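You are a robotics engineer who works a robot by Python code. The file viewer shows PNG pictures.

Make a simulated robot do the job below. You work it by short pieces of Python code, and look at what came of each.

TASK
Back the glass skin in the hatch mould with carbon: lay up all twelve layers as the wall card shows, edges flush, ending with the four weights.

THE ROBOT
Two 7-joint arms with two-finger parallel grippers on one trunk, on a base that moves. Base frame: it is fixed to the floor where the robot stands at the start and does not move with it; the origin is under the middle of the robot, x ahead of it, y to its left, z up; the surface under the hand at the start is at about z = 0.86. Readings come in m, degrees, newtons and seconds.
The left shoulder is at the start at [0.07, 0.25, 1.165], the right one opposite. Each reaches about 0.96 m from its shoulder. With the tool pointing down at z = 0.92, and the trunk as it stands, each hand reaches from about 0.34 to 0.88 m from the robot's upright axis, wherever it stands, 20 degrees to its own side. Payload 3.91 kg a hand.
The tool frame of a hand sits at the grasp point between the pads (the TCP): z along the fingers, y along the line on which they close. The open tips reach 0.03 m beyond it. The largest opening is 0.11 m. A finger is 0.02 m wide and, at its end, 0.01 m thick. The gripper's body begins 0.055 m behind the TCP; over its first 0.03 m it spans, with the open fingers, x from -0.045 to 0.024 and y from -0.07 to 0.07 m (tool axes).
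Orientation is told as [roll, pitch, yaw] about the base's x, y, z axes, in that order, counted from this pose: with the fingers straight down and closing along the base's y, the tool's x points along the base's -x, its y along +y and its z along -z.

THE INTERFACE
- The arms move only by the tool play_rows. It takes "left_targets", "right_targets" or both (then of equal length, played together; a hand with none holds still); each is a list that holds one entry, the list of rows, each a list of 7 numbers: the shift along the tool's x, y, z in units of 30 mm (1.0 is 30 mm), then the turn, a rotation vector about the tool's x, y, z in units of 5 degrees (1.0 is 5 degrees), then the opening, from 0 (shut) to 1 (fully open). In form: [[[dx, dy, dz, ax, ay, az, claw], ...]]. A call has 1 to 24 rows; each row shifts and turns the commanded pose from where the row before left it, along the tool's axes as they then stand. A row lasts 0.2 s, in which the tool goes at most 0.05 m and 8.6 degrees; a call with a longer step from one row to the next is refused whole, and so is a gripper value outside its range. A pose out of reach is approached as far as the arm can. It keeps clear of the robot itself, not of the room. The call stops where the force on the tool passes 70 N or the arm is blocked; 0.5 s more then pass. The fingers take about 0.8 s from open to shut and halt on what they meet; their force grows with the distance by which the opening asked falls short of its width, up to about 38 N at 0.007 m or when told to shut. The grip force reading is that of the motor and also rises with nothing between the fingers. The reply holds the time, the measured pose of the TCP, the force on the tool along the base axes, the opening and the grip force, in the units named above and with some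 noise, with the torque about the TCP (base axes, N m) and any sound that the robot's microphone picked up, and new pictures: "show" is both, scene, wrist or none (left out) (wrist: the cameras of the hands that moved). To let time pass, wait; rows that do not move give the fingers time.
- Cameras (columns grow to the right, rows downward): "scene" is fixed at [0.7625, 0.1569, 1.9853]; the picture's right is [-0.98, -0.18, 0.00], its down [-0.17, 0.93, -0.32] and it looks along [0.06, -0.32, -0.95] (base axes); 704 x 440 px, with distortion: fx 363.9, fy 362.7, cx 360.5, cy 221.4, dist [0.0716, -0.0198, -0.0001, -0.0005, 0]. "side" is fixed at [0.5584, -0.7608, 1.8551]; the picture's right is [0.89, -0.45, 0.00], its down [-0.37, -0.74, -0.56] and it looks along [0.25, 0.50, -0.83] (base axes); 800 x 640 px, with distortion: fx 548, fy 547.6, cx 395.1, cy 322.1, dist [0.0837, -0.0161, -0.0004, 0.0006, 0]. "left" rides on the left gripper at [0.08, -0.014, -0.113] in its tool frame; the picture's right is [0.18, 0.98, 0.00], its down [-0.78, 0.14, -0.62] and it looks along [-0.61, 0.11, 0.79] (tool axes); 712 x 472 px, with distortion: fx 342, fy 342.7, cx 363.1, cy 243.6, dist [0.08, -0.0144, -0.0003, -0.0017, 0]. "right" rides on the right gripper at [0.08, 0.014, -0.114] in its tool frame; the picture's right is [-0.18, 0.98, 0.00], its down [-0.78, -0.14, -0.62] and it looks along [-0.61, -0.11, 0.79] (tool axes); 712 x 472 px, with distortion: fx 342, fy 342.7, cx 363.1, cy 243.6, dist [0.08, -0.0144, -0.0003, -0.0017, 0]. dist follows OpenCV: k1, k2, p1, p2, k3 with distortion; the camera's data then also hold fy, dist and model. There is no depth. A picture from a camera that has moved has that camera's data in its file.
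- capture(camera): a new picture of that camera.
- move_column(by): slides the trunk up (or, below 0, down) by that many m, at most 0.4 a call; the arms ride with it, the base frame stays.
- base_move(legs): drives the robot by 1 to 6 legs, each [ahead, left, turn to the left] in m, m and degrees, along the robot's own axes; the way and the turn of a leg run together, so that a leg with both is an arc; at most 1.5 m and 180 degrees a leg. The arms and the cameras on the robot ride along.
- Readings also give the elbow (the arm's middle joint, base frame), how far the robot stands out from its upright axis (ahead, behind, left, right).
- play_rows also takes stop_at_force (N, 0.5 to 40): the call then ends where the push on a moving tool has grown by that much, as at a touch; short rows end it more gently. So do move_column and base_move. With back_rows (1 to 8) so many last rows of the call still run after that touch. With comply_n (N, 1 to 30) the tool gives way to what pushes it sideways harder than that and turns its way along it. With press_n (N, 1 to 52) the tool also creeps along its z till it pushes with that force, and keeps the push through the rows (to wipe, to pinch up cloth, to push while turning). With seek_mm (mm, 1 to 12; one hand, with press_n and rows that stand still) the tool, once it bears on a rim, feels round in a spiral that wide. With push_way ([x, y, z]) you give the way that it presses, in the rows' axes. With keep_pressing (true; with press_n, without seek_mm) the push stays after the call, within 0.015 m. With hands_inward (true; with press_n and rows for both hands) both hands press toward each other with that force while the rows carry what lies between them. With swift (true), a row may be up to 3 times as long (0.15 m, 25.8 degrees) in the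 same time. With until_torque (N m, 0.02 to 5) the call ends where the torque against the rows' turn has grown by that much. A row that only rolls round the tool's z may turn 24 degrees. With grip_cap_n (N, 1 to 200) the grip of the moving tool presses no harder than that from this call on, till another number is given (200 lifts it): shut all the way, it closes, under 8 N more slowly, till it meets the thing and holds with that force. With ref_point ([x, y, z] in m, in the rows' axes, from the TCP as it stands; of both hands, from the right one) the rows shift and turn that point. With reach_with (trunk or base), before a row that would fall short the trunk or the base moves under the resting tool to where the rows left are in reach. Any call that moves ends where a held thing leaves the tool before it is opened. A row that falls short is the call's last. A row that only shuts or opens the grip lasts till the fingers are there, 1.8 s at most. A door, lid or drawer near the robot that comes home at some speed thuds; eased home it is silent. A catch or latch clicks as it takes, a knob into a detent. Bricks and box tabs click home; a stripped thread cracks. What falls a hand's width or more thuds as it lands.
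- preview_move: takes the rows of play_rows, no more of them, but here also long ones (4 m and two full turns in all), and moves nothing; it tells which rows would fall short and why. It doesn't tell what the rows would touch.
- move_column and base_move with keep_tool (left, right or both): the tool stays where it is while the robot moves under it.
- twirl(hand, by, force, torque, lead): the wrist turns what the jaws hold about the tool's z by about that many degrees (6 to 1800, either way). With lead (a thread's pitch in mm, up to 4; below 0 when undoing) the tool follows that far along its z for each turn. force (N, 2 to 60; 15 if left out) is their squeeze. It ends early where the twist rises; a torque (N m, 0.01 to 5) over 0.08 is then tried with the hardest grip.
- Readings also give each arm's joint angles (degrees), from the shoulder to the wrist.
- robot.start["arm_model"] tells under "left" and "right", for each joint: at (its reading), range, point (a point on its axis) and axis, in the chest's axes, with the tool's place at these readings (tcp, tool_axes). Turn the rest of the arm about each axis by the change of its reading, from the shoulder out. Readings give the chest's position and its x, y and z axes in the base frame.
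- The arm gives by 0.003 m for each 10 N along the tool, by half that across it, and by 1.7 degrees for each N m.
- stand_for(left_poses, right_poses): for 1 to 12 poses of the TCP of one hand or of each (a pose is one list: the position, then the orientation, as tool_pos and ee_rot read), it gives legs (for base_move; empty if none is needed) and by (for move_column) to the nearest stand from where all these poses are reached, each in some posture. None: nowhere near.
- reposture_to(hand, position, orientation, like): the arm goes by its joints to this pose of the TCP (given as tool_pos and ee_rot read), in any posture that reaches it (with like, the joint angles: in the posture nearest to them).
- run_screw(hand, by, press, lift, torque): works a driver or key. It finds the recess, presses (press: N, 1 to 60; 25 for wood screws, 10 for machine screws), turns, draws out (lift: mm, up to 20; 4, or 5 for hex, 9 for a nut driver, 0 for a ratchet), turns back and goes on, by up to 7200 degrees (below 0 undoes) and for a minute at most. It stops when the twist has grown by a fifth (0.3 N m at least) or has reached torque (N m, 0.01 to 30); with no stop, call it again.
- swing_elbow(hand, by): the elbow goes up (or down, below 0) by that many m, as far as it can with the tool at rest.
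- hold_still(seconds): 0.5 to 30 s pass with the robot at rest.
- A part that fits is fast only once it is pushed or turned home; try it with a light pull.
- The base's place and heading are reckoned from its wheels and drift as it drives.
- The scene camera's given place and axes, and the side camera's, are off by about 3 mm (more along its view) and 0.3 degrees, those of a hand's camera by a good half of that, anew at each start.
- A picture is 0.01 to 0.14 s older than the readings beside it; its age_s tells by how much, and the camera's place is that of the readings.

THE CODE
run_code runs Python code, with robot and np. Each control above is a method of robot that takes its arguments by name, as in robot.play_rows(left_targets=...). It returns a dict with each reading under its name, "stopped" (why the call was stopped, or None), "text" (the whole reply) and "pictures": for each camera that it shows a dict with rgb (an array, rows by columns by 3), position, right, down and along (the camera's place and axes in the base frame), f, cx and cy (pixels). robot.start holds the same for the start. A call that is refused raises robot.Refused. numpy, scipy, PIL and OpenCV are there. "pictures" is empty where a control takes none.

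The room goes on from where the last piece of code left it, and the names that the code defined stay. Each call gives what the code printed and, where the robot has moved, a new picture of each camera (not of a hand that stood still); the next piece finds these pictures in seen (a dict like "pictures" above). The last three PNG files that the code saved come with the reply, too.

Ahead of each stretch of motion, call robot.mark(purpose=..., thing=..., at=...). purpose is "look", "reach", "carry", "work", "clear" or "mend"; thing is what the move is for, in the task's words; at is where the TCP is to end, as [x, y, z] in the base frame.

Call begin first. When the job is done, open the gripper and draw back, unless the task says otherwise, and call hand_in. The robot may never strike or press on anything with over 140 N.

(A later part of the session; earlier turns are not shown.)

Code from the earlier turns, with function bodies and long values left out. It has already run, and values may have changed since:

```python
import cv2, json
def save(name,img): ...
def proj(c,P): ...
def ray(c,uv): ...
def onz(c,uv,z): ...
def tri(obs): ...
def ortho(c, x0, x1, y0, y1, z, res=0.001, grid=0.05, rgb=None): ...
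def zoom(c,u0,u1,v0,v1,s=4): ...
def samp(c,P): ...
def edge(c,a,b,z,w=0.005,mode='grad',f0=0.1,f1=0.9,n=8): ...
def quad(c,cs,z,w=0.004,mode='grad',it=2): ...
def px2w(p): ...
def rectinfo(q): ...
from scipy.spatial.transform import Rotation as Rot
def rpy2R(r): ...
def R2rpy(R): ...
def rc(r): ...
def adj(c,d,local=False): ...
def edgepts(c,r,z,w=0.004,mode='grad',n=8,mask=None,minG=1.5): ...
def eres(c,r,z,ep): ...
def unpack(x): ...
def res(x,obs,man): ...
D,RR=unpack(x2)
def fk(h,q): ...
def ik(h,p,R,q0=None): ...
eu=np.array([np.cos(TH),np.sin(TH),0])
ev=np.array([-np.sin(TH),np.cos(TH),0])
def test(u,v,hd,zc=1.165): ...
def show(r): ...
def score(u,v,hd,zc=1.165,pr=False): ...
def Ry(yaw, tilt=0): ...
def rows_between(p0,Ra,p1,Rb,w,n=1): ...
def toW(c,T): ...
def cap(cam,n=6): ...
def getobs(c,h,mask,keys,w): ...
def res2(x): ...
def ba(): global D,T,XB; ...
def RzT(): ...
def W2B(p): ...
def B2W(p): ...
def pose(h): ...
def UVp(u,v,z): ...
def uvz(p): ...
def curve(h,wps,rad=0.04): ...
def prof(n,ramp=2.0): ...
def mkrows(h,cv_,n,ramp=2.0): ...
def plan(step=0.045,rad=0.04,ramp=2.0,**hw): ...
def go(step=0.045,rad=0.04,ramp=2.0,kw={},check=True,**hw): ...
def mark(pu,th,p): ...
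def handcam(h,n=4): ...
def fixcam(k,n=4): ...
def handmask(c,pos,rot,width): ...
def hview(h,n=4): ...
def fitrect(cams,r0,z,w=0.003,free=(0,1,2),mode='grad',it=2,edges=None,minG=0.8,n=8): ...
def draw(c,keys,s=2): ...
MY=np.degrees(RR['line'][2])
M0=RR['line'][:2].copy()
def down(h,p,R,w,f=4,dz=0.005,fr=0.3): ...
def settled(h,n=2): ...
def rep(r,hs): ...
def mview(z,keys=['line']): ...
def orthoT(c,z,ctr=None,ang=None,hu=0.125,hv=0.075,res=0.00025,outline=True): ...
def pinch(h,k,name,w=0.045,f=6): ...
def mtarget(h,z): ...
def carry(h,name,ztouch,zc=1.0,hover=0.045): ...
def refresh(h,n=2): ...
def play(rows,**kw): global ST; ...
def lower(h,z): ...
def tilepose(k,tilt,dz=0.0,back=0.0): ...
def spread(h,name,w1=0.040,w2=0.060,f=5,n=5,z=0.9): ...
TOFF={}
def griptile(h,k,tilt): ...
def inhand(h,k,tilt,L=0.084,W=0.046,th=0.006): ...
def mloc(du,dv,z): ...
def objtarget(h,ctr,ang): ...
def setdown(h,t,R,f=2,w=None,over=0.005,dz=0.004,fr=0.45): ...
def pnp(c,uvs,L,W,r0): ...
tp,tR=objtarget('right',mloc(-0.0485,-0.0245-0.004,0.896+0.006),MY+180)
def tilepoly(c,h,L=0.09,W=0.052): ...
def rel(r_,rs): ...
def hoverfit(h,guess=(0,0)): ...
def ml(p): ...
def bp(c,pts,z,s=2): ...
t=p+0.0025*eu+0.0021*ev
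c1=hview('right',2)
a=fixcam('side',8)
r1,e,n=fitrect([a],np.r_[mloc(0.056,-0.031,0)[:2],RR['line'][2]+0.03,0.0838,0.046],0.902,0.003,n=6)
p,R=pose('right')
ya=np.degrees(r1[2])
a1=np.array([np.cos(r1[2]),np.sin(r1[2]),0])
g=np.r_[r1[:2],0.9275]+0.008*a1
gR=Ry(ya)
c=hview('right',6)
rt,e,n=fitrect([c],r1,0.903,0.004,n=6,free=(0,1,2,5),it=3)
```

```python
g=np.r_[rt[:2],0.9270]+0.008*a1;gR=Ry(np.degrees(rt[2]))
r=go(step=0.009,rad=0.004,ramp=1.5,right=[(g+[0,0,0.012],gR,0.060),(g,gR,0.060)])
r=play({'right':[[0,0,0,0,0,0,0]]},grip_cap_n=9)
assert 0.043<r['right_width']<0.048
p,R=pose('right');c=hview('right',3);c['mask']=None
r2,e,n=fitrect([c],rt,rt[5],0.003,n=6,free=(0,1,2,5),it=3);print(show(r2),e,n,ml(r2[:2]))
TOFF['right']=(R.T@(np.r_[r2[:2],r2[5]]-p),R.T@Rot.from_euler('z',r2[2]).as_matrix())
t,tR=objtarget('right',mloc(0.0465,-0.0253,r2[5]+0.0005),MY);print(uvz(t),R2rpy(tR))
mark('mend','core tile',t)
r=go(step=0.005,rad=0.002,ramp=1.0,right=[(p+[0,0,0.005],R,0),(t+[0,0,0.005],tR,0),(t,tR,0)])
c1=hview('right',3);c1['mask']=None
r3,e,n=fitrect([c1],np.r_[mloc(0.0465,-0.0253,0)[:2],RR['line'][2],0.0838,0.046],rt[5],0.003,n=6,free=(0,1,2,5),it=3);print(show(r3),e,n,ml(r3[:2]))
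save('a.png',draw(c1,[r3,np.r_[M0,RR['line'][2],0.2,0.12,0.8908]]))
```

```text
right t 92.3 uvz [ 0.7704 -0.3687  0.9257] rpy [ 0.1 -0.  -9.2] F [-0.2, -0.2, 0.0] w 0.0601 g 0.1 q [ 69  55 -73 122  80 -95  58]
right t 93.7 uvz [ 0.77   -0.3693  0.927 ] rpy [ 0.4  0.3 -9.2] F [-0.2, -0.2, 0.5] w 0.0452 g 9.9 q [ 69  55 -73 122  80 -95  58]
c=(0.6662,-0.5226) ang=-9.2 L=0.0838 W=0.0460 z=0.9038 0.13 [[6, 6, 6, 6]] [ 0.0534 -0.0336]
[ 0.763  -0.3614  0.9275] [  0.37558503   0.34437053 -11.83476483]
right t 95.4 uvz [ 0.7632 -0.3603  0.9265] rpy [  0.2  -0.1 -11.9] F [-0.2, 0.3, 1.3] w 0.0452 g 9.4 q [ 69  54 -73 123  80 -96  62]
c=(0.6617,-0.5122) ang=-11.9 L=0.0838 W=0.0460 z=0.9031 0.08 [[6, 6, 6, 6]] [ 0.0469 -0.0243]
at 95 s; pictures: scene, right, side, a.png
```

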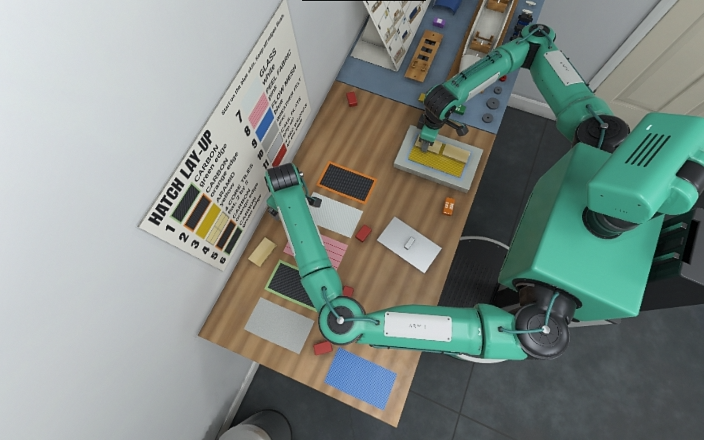

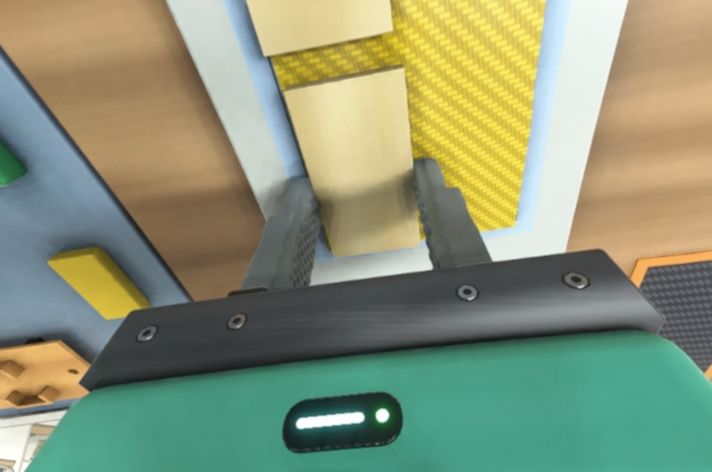

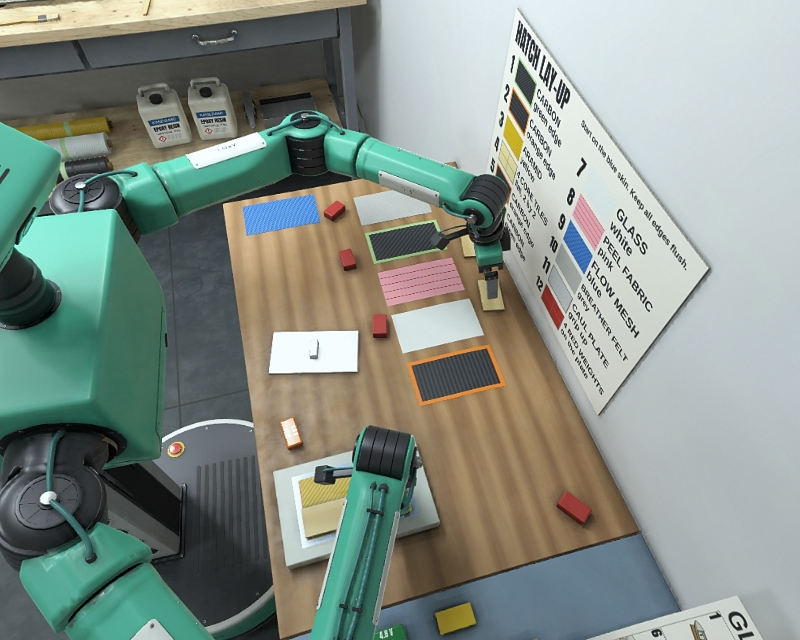

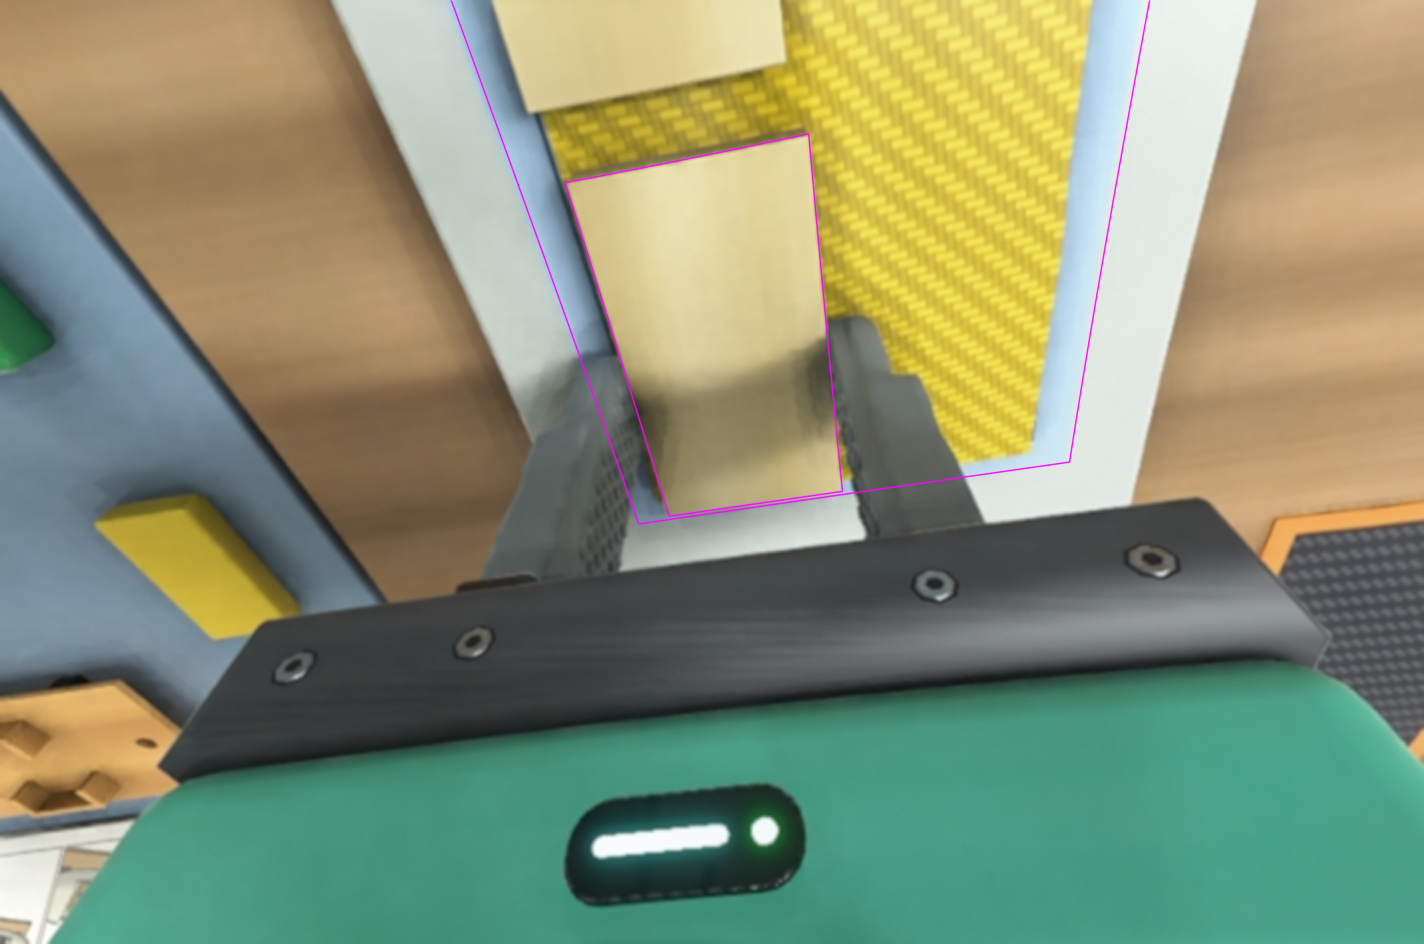

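```python
PARKR=(UVp(0.60,-0.60,1.05),Ry(8),0.054)
mark('clear','core tile',PARKR[0])
r=play({'right':[[0,0,0,0,0,0,0.054/0.11]]})
c1=hview('right',3);c1['mask']=None
r3,e,n=fitrect([c1],r3,rt[5],0.004,n=6,free=(0,1,2,5),it=3);print(show(r3),e,n,ml(r3[:2]))
p,R=pose('right');refresh('left')
cL=hview('left',6);r_,e,n=fitrect([cL],RR['T2'],0.8680,0.003,n=5,it=3);print(show(r_),e,n);RR['T2'][:3]=r_[:3]
tp,tR=tilepose('T2',10)
r=go(rad=0.025,right=[(p+[0,0,0.05],R,0.054),PARKR],left=[(tp-0.03*tR[:,2],tR,0.102)])
c=hview('left');r_,e,n=fitrect([c],RR['T2'],0.8680,0.003,n=5);print(show(r_),e,n)
save('a.png',draw(c,['T2',r_]))
a,b=mview(0.903)
```

```text
right t 96.1 uvz [ 0.7632 -0.3593  0.9279] rpy [  0.3   0.  -11.9] F [-0.7, -0.7, -0.1] w 0.0544 g 0.1 q [ 69  54 -73 123  80 -96  62]
c=(0.6612,-0.5141) ang=-9.5 L=0.0838 W=0.0460 z=0.9039 0.11 [[6, 6, 6, 6]] [ 0.0468 -0.0263]
c=(1.0780,-0.2059) ang=67.2 L=0.0837 W=0.0467 z=0.8680 0.25 [[5, 5, 5, 5]]
right t 99.3 uvz [ 0.596  -0.6025  1.0488] rpy [-0.  -0.1  8.3] F [1.4, -0.9, -1.0] w 0.0544 g 0.0 q [ 76 105 -64 132 101 -96   4]
left t 99.3 uvz [1.0873 0.0289 0.9217] rpy [  0.3 -10.1 -22.8] F [-0.5, 0.8, 0.1] w 0.1015 g 0.0 q [  83   24  -85   64 -102   80 -147]
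c=(1.0782,-0.2060) ang=67.1 L=0.0837 W=0.0467 z=0.8680 0.22 [[5, 5, 5, 5]]
at 99 s; pictures: scene, right, left, side, a.png, m.png
```

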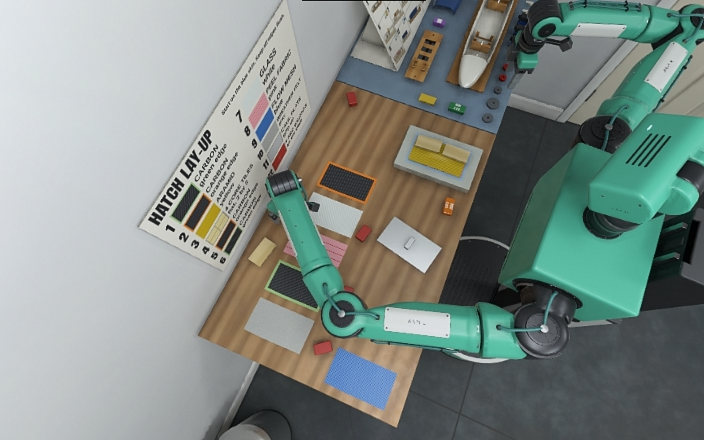

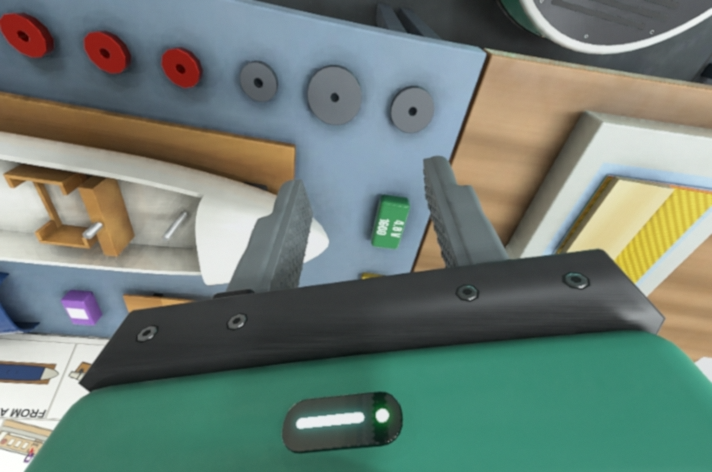

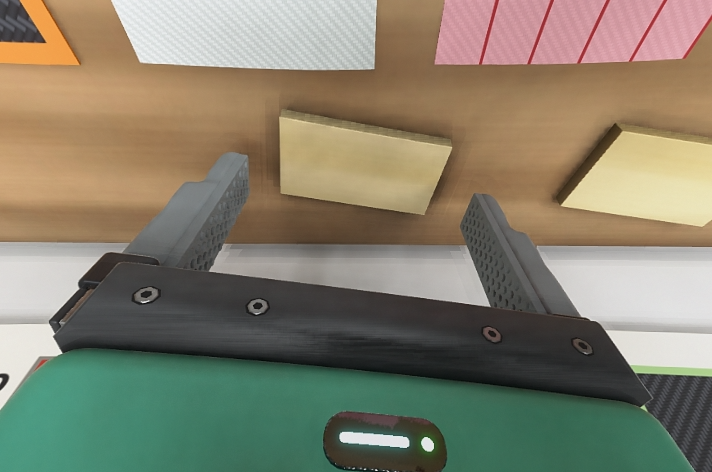

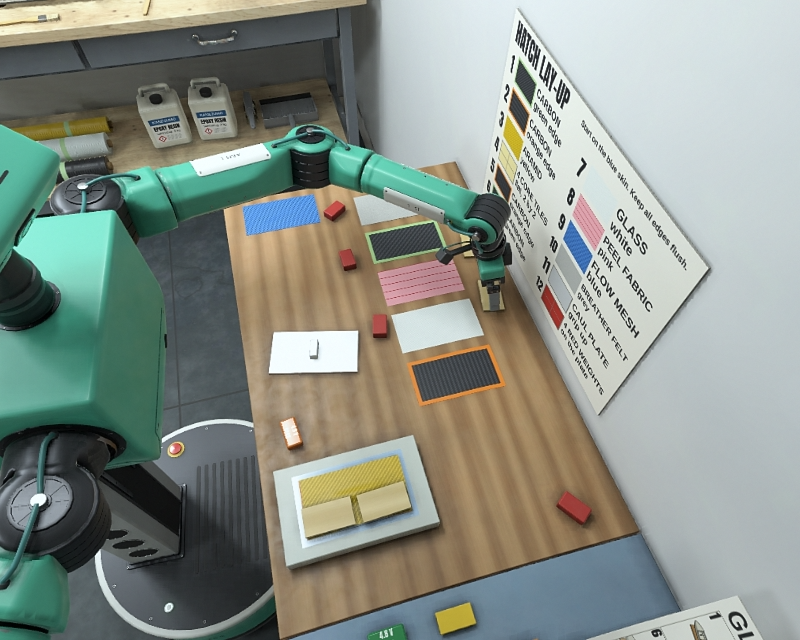

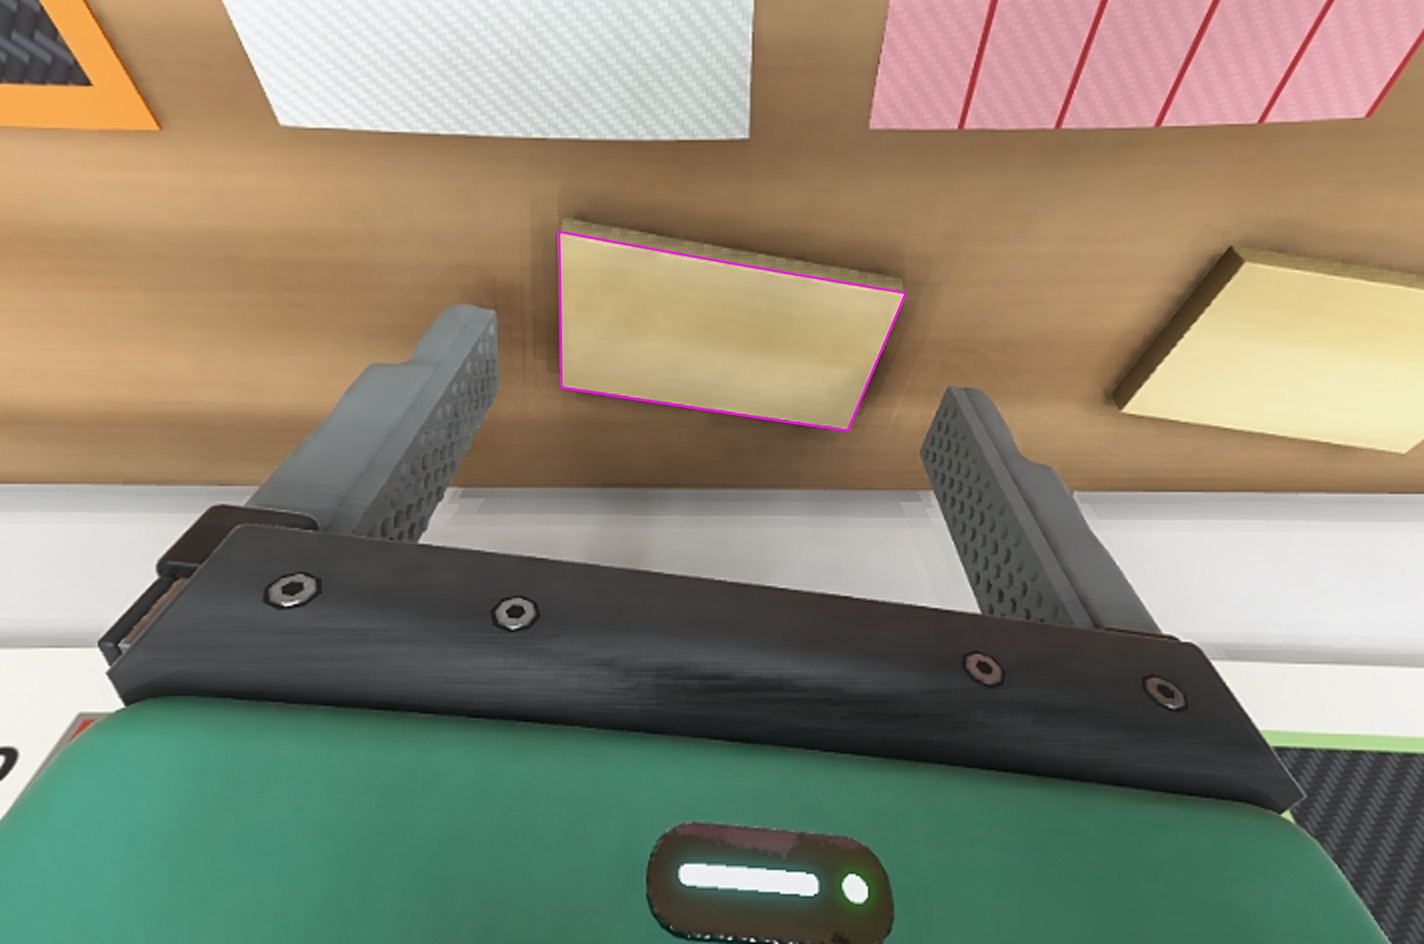

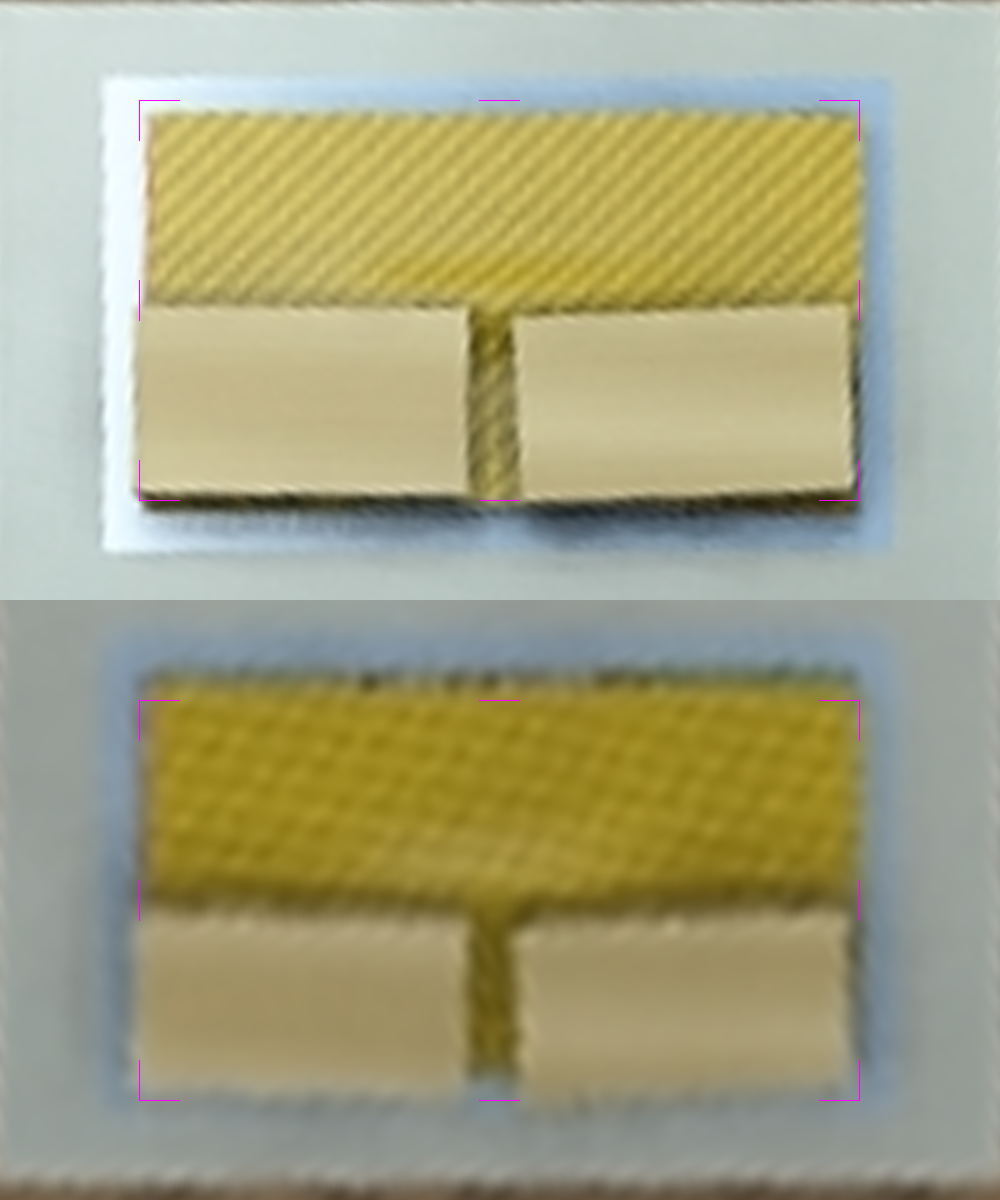

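```python
def griptile(h,k,tilt,cap_n=10):
    tp,tR=tilepose(k,tilt);p0,_=pose(h)
    rows=mkrows(h,curve(h,[(tp+[0,0,0.012],tR,0.100),(tp-[0,0,0.005],tR,0.100)],0.004),max(3,int((p0[2]-tp[2]+0.005)/0.005)),0.5)
    r=play({h:rows},stop_at_force=2)
    if not r['stopped']: print('no touch');return r
    r=play({h:[[0,0,0,0,0,0,0]]},grip_cap_n=cap_n)
    p,R=pose(h);print('tcp-plan',np.round(p-tp,4));return r
RR['T2'][:3]=r_[:3]
mark('reach','core tile',tilepose('T2',10)[0])
r=griptile('left','T2',10)
assert 0.080<r['left_width']<0.086
inhand('left','T2',10)
tp,tR=objtarget('left',mloc(0.0495,0.0255,0.896+0.006),MY+180);print(uvz(tp),R2rpy(tR))
p,R=pose('left');mark('carry','core tile',tp)
r=go(step=0.042,rad=0.03,left=[(p-0.045*R[:,2],R,0),(p+[0,0,0.085]-0.06*eu,R,0),(tp+[0,0,0.06],tR,0),(tp+[0,0,0.024],tR,0)])
c=hview('left',6);save('a.png',np.vstack([cv2.rotate(orthoT(c,z),cv2.ROTATE_90_CLOCKWISE) for z in(0.8908,0.903)]))
```

```text
STOPPED stopped in row 6 (left hand): the force on the tool changed by as much as was asked; the c
left t 101.4 uvz [1.0935 0.0262 0.8928] rpy [ -0.1 -10.3 -23.2] F [0.5, -1.0, 0.5] w 0.0999 g 0.0 q [  81   23  -86   61 -103   78 -149]
left t 103.1 uvz [1.0938 0.0247 0.892 ] rpy [ -0.4 -10.  -22.8] F [-0.6, -0.7, 1.3] w 0.0834 g 10.1 q [  81   23  -86   61 -103   78 -149]
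tcp-plan [ 0.0009 -0.0031 -0.001 ]
in hand c=(1.0782,-0.2093) ang=67.3 L=0.0840 W=0.0460 z=0.8670 0.34 [[6, 6, 6, 6]]
in tool [-0.0001 -0.0003  0.0253] dyaw 0.15
[ 0.7568 -0.3154  0.9269] [-0.42637959 -9.99270318 78.01298534]
left t 107.3 uvz [ 0.7588 -0.3111  0.9514] rpy [-0.5 -9.9 78. ] F [0.6, 0.3, -0.1] w 0.0834 g 10.3 q [ 90 -11 -93  81 -89  96   6]
at 107 s; pictures: scene, left, side, g.png, a.png
```

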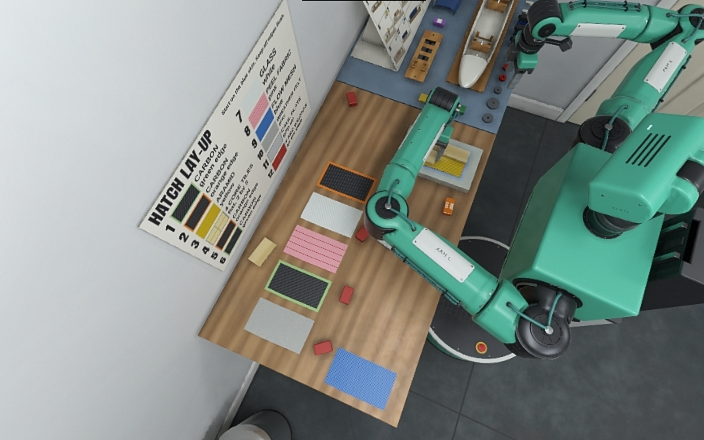

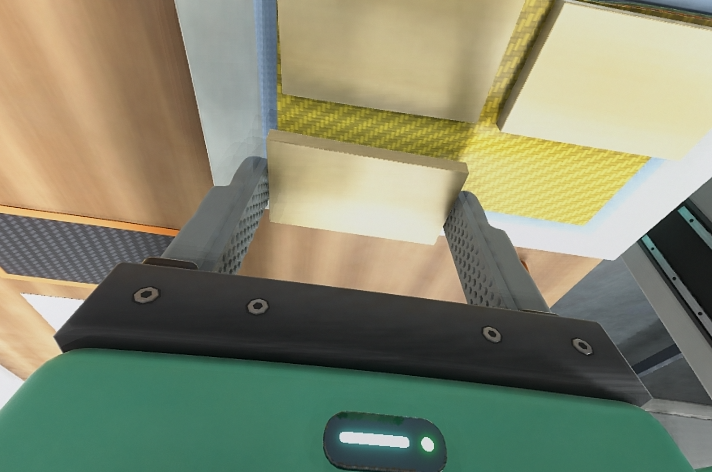

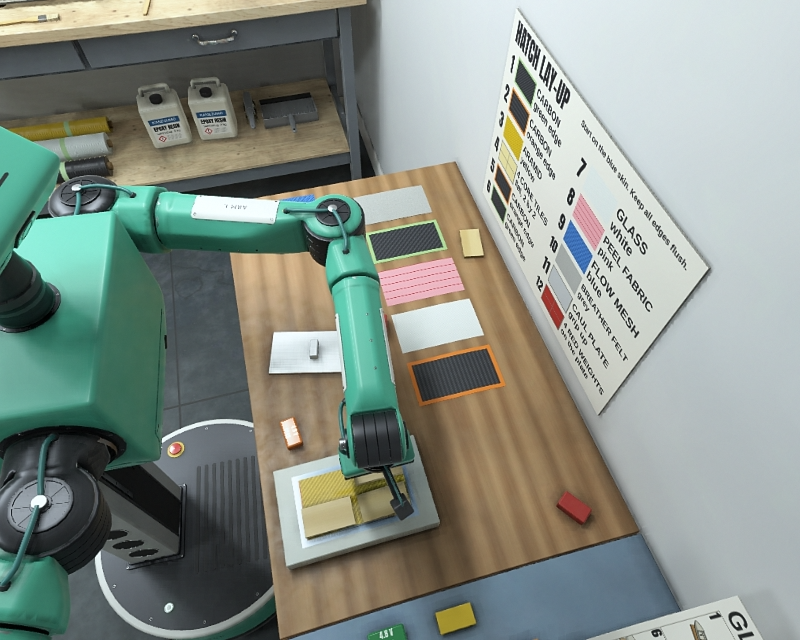

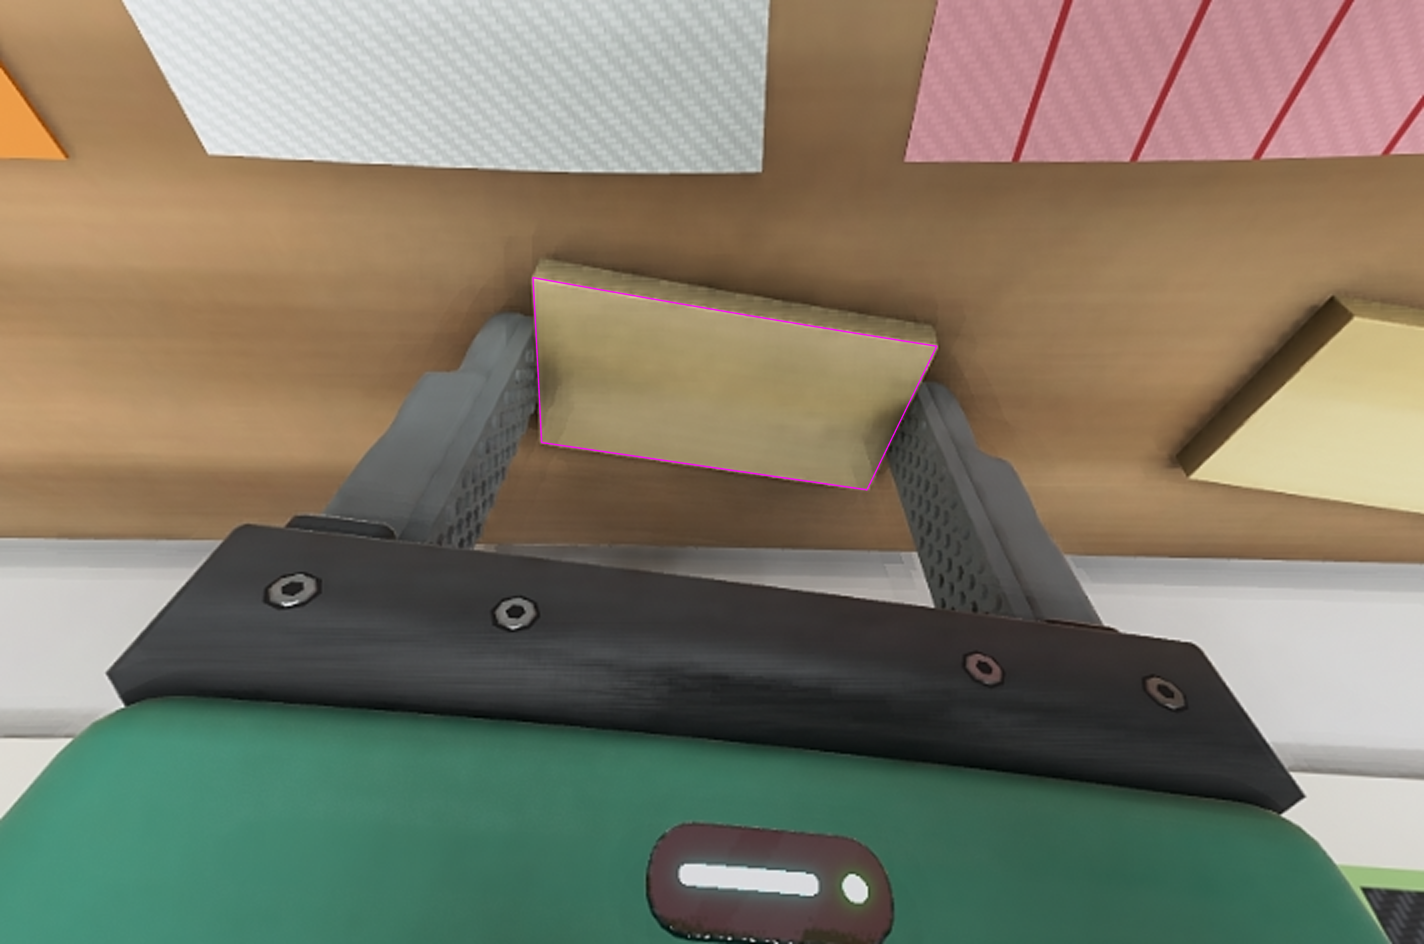

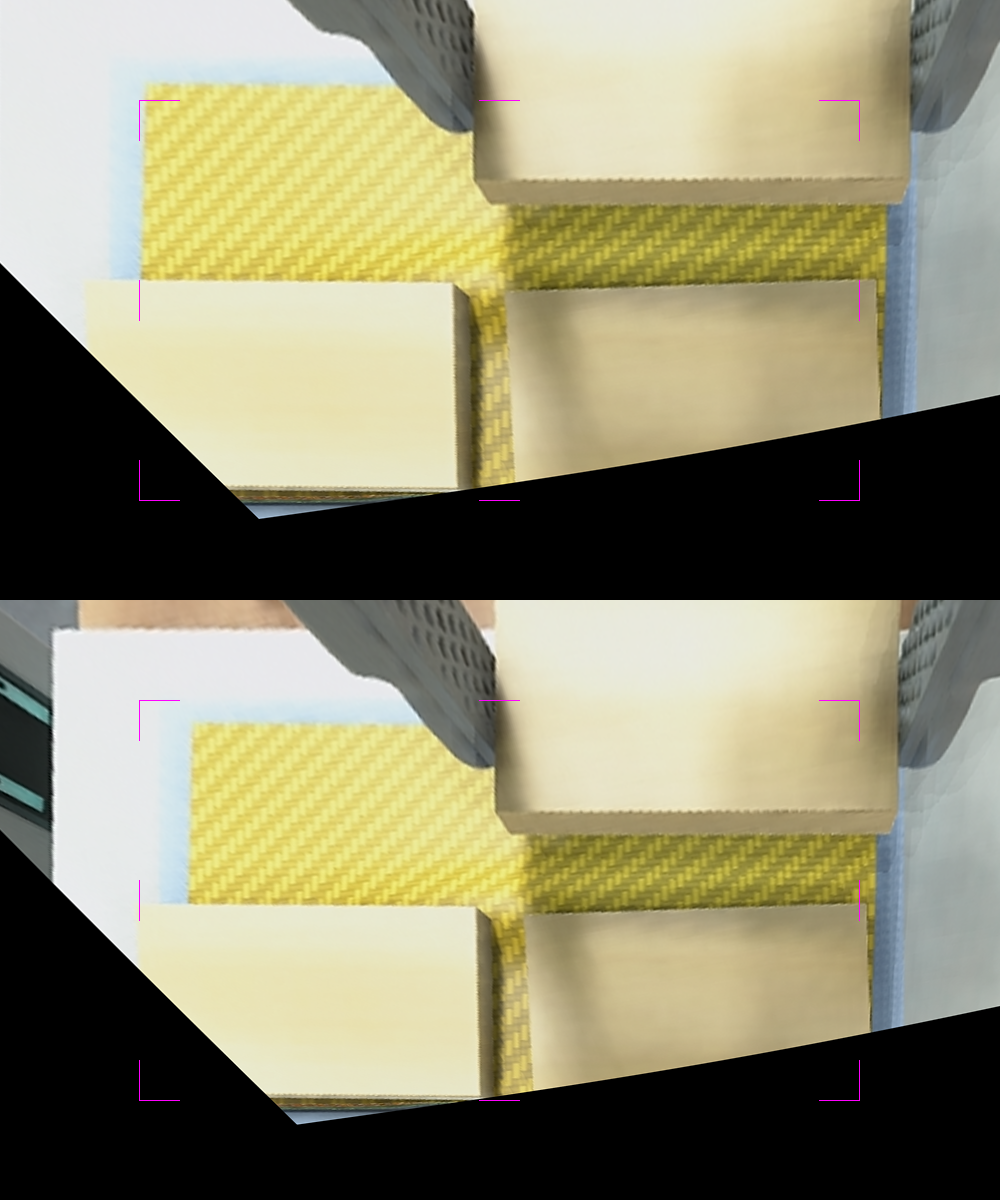

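```python
def heldfit(h,c):
    p,R=pose(h);c2=dict(c);c2['mask']=None;ctr=R@TOFF[h][0]+p
    rt,e,n=fitrect([c2],np.r_[ctr[:2],RR['line'][2],0.0838,0.046],ctr[2],0.0015,free=(0,1,2,5),n=6,minG=0.4);print('held',show(rt),e,n,ml(rt[:2]));return rt
rt=heldfit('left',c);p,R=pose('left')
t=p+np.r_[mloc(0.0495+0.003,0.0256,0)[:2]-rt[:2],0];t[2]=0.9275
r=setdown('left',t,tR,over=0.0,f=1.5)
c1=hview('left',2)
mark('clear','core tile',t+[0,0,0.05])
r=play({'left':[[0,0,0,0,0,0,0.088/0.11]]})
c=hview('left');save('a.png',np.vstack([cv2.rotate(orthoT(x,0.903),cv2.ROTATE_90_CLOCKWISE) for x in(c1,c)]))
```

```text
held c=(0.6776,-0.4601) ang=-11.5 L=0.0838 W=0.0460 z=0.9267 0.03 [[6, 6, 6, 6]] [0.0517 0.0298]
left t 108.8 uvz [ 0.7567 -0.315   0.9268] rpy [ -0.5 -10.   77.9] F [-0.2, -0.3, 0.9] w 0.0834 g 10.9 q [ 88 -12 -95  80 -91  95   6]
err [-0.0029  0.0004 -0.0007]
left t 109.4 uvz [ 0.7572 -0.3163  0.9273] rpy [ -0.4 -10.   77.9] F [-0.7, 0.2, 0.6] w 0.0884 g 0.1 q [ 88 -12 -95  80 -91  95   6]
at 109 s; pictures: scene, left, side, a.png
```

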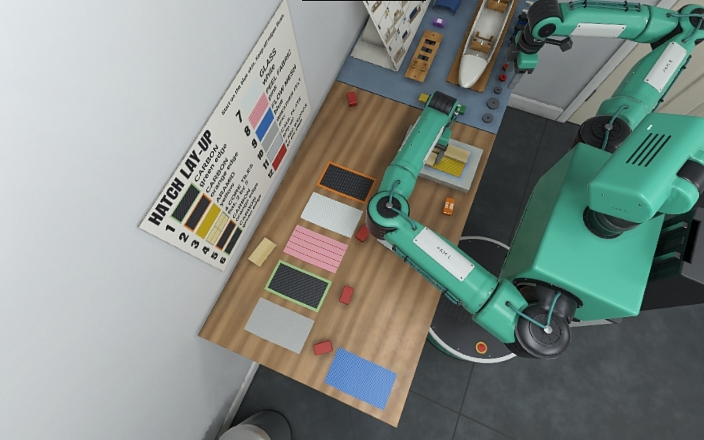

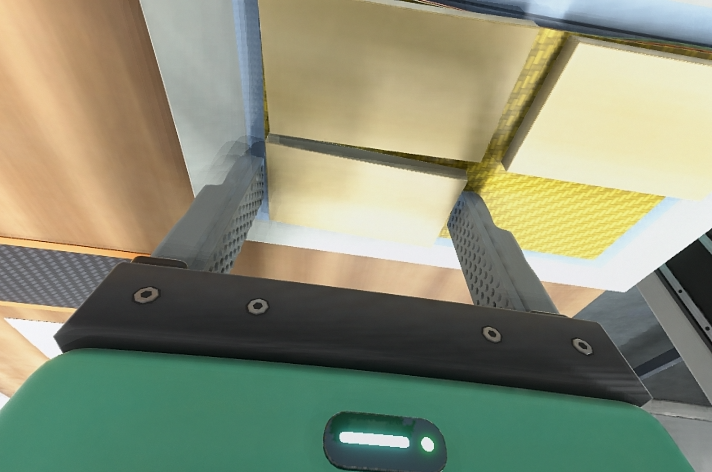

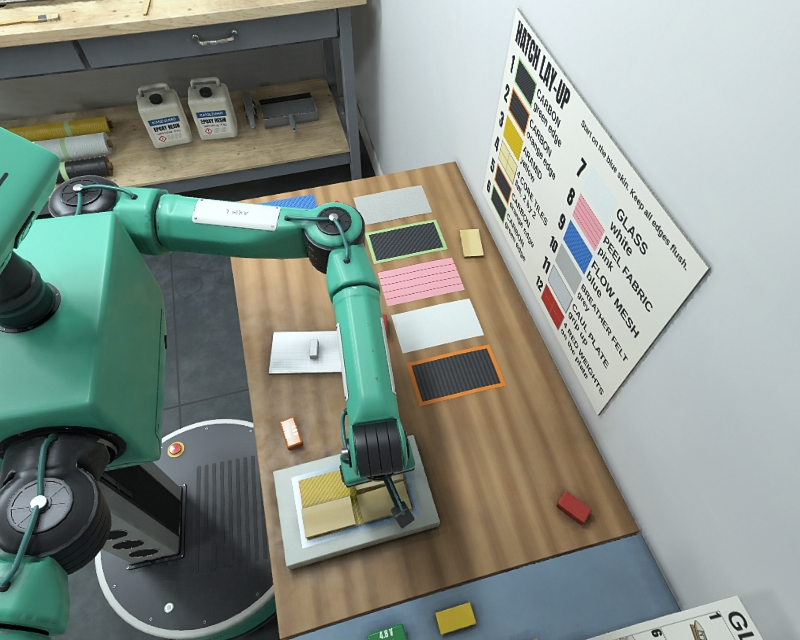

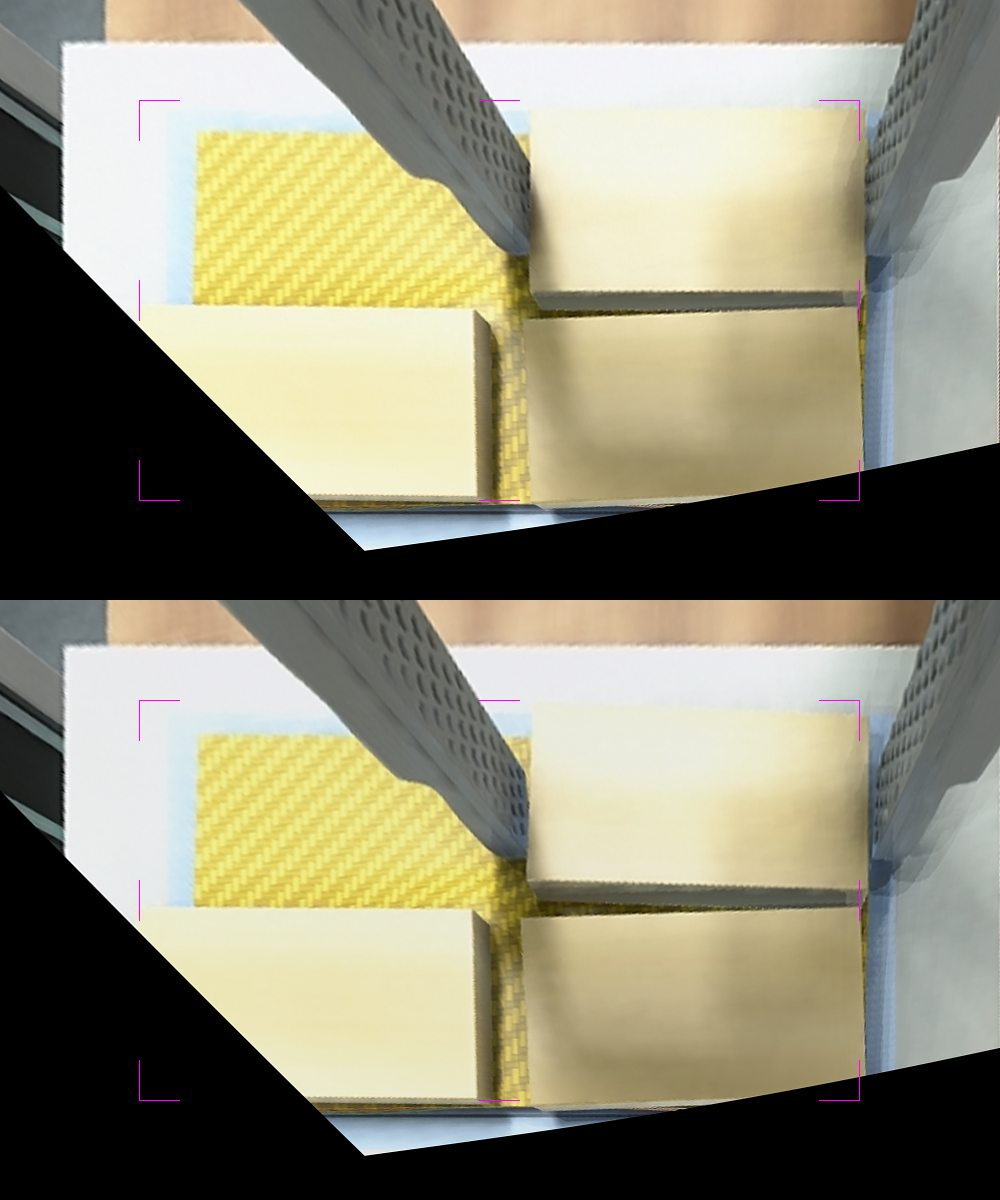

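```python
p,R=pose('left')
RR['T1'][:3]=[1.1200,-0.0540,np.radians(67.0)]
mark('work','core tile',p+0.003*eu)
r=go(step=0.002,rad=0.001,ramp=0.5,left=[(p+0.003*eu,R,0.088)])
p,R=pose('left');tp,tR=tilepose('T1',10)
mark('reach','core tile',tp)
r=go(rad=0.02,left=[(p+[0,0,0.04],R,0.088),(p+[0,0,0.065]+0.03*ev,R,0.09),(tp-0.09*tR[:,2]-0.035*eu,tR,0.102),(tp-0.035*tR[:,2],tR,0.102)])
c=hview('left');r_,e,n=fitrect([c],RR['T1'],0.8680,0.003,n=5,it=3);print(show(r_),e,n)
save('a.png',draw(c,['T1',r_]))
a,b=mview(0.903)
```

```text
left t 110.0 uvz [ 0.7599 -0.3158  0.9269] rpy [ -0.4 -10.   77.8] F [0.0, 0.7, -0.7] w 0.0884 g 0.0 q [ 88 -12 -95  80 -91  95   5]
left t 115.1 uvz [1.0918 0.1847 0.9303] rpy [  0.2  -9.9 -23.2] F [0.2, 0.5, 0.0] w 0.1031 g 0.0 q [  88   38  -93   64  -93   76 -160]
c=(1.1180,-0.0554) ang=67.0 L=0.0837 W=0.0461 z=0.8680 0.15 [[5, 5, 5, 5]]
at 115 s; pictures: scene, left, side, a.png, m.png
```

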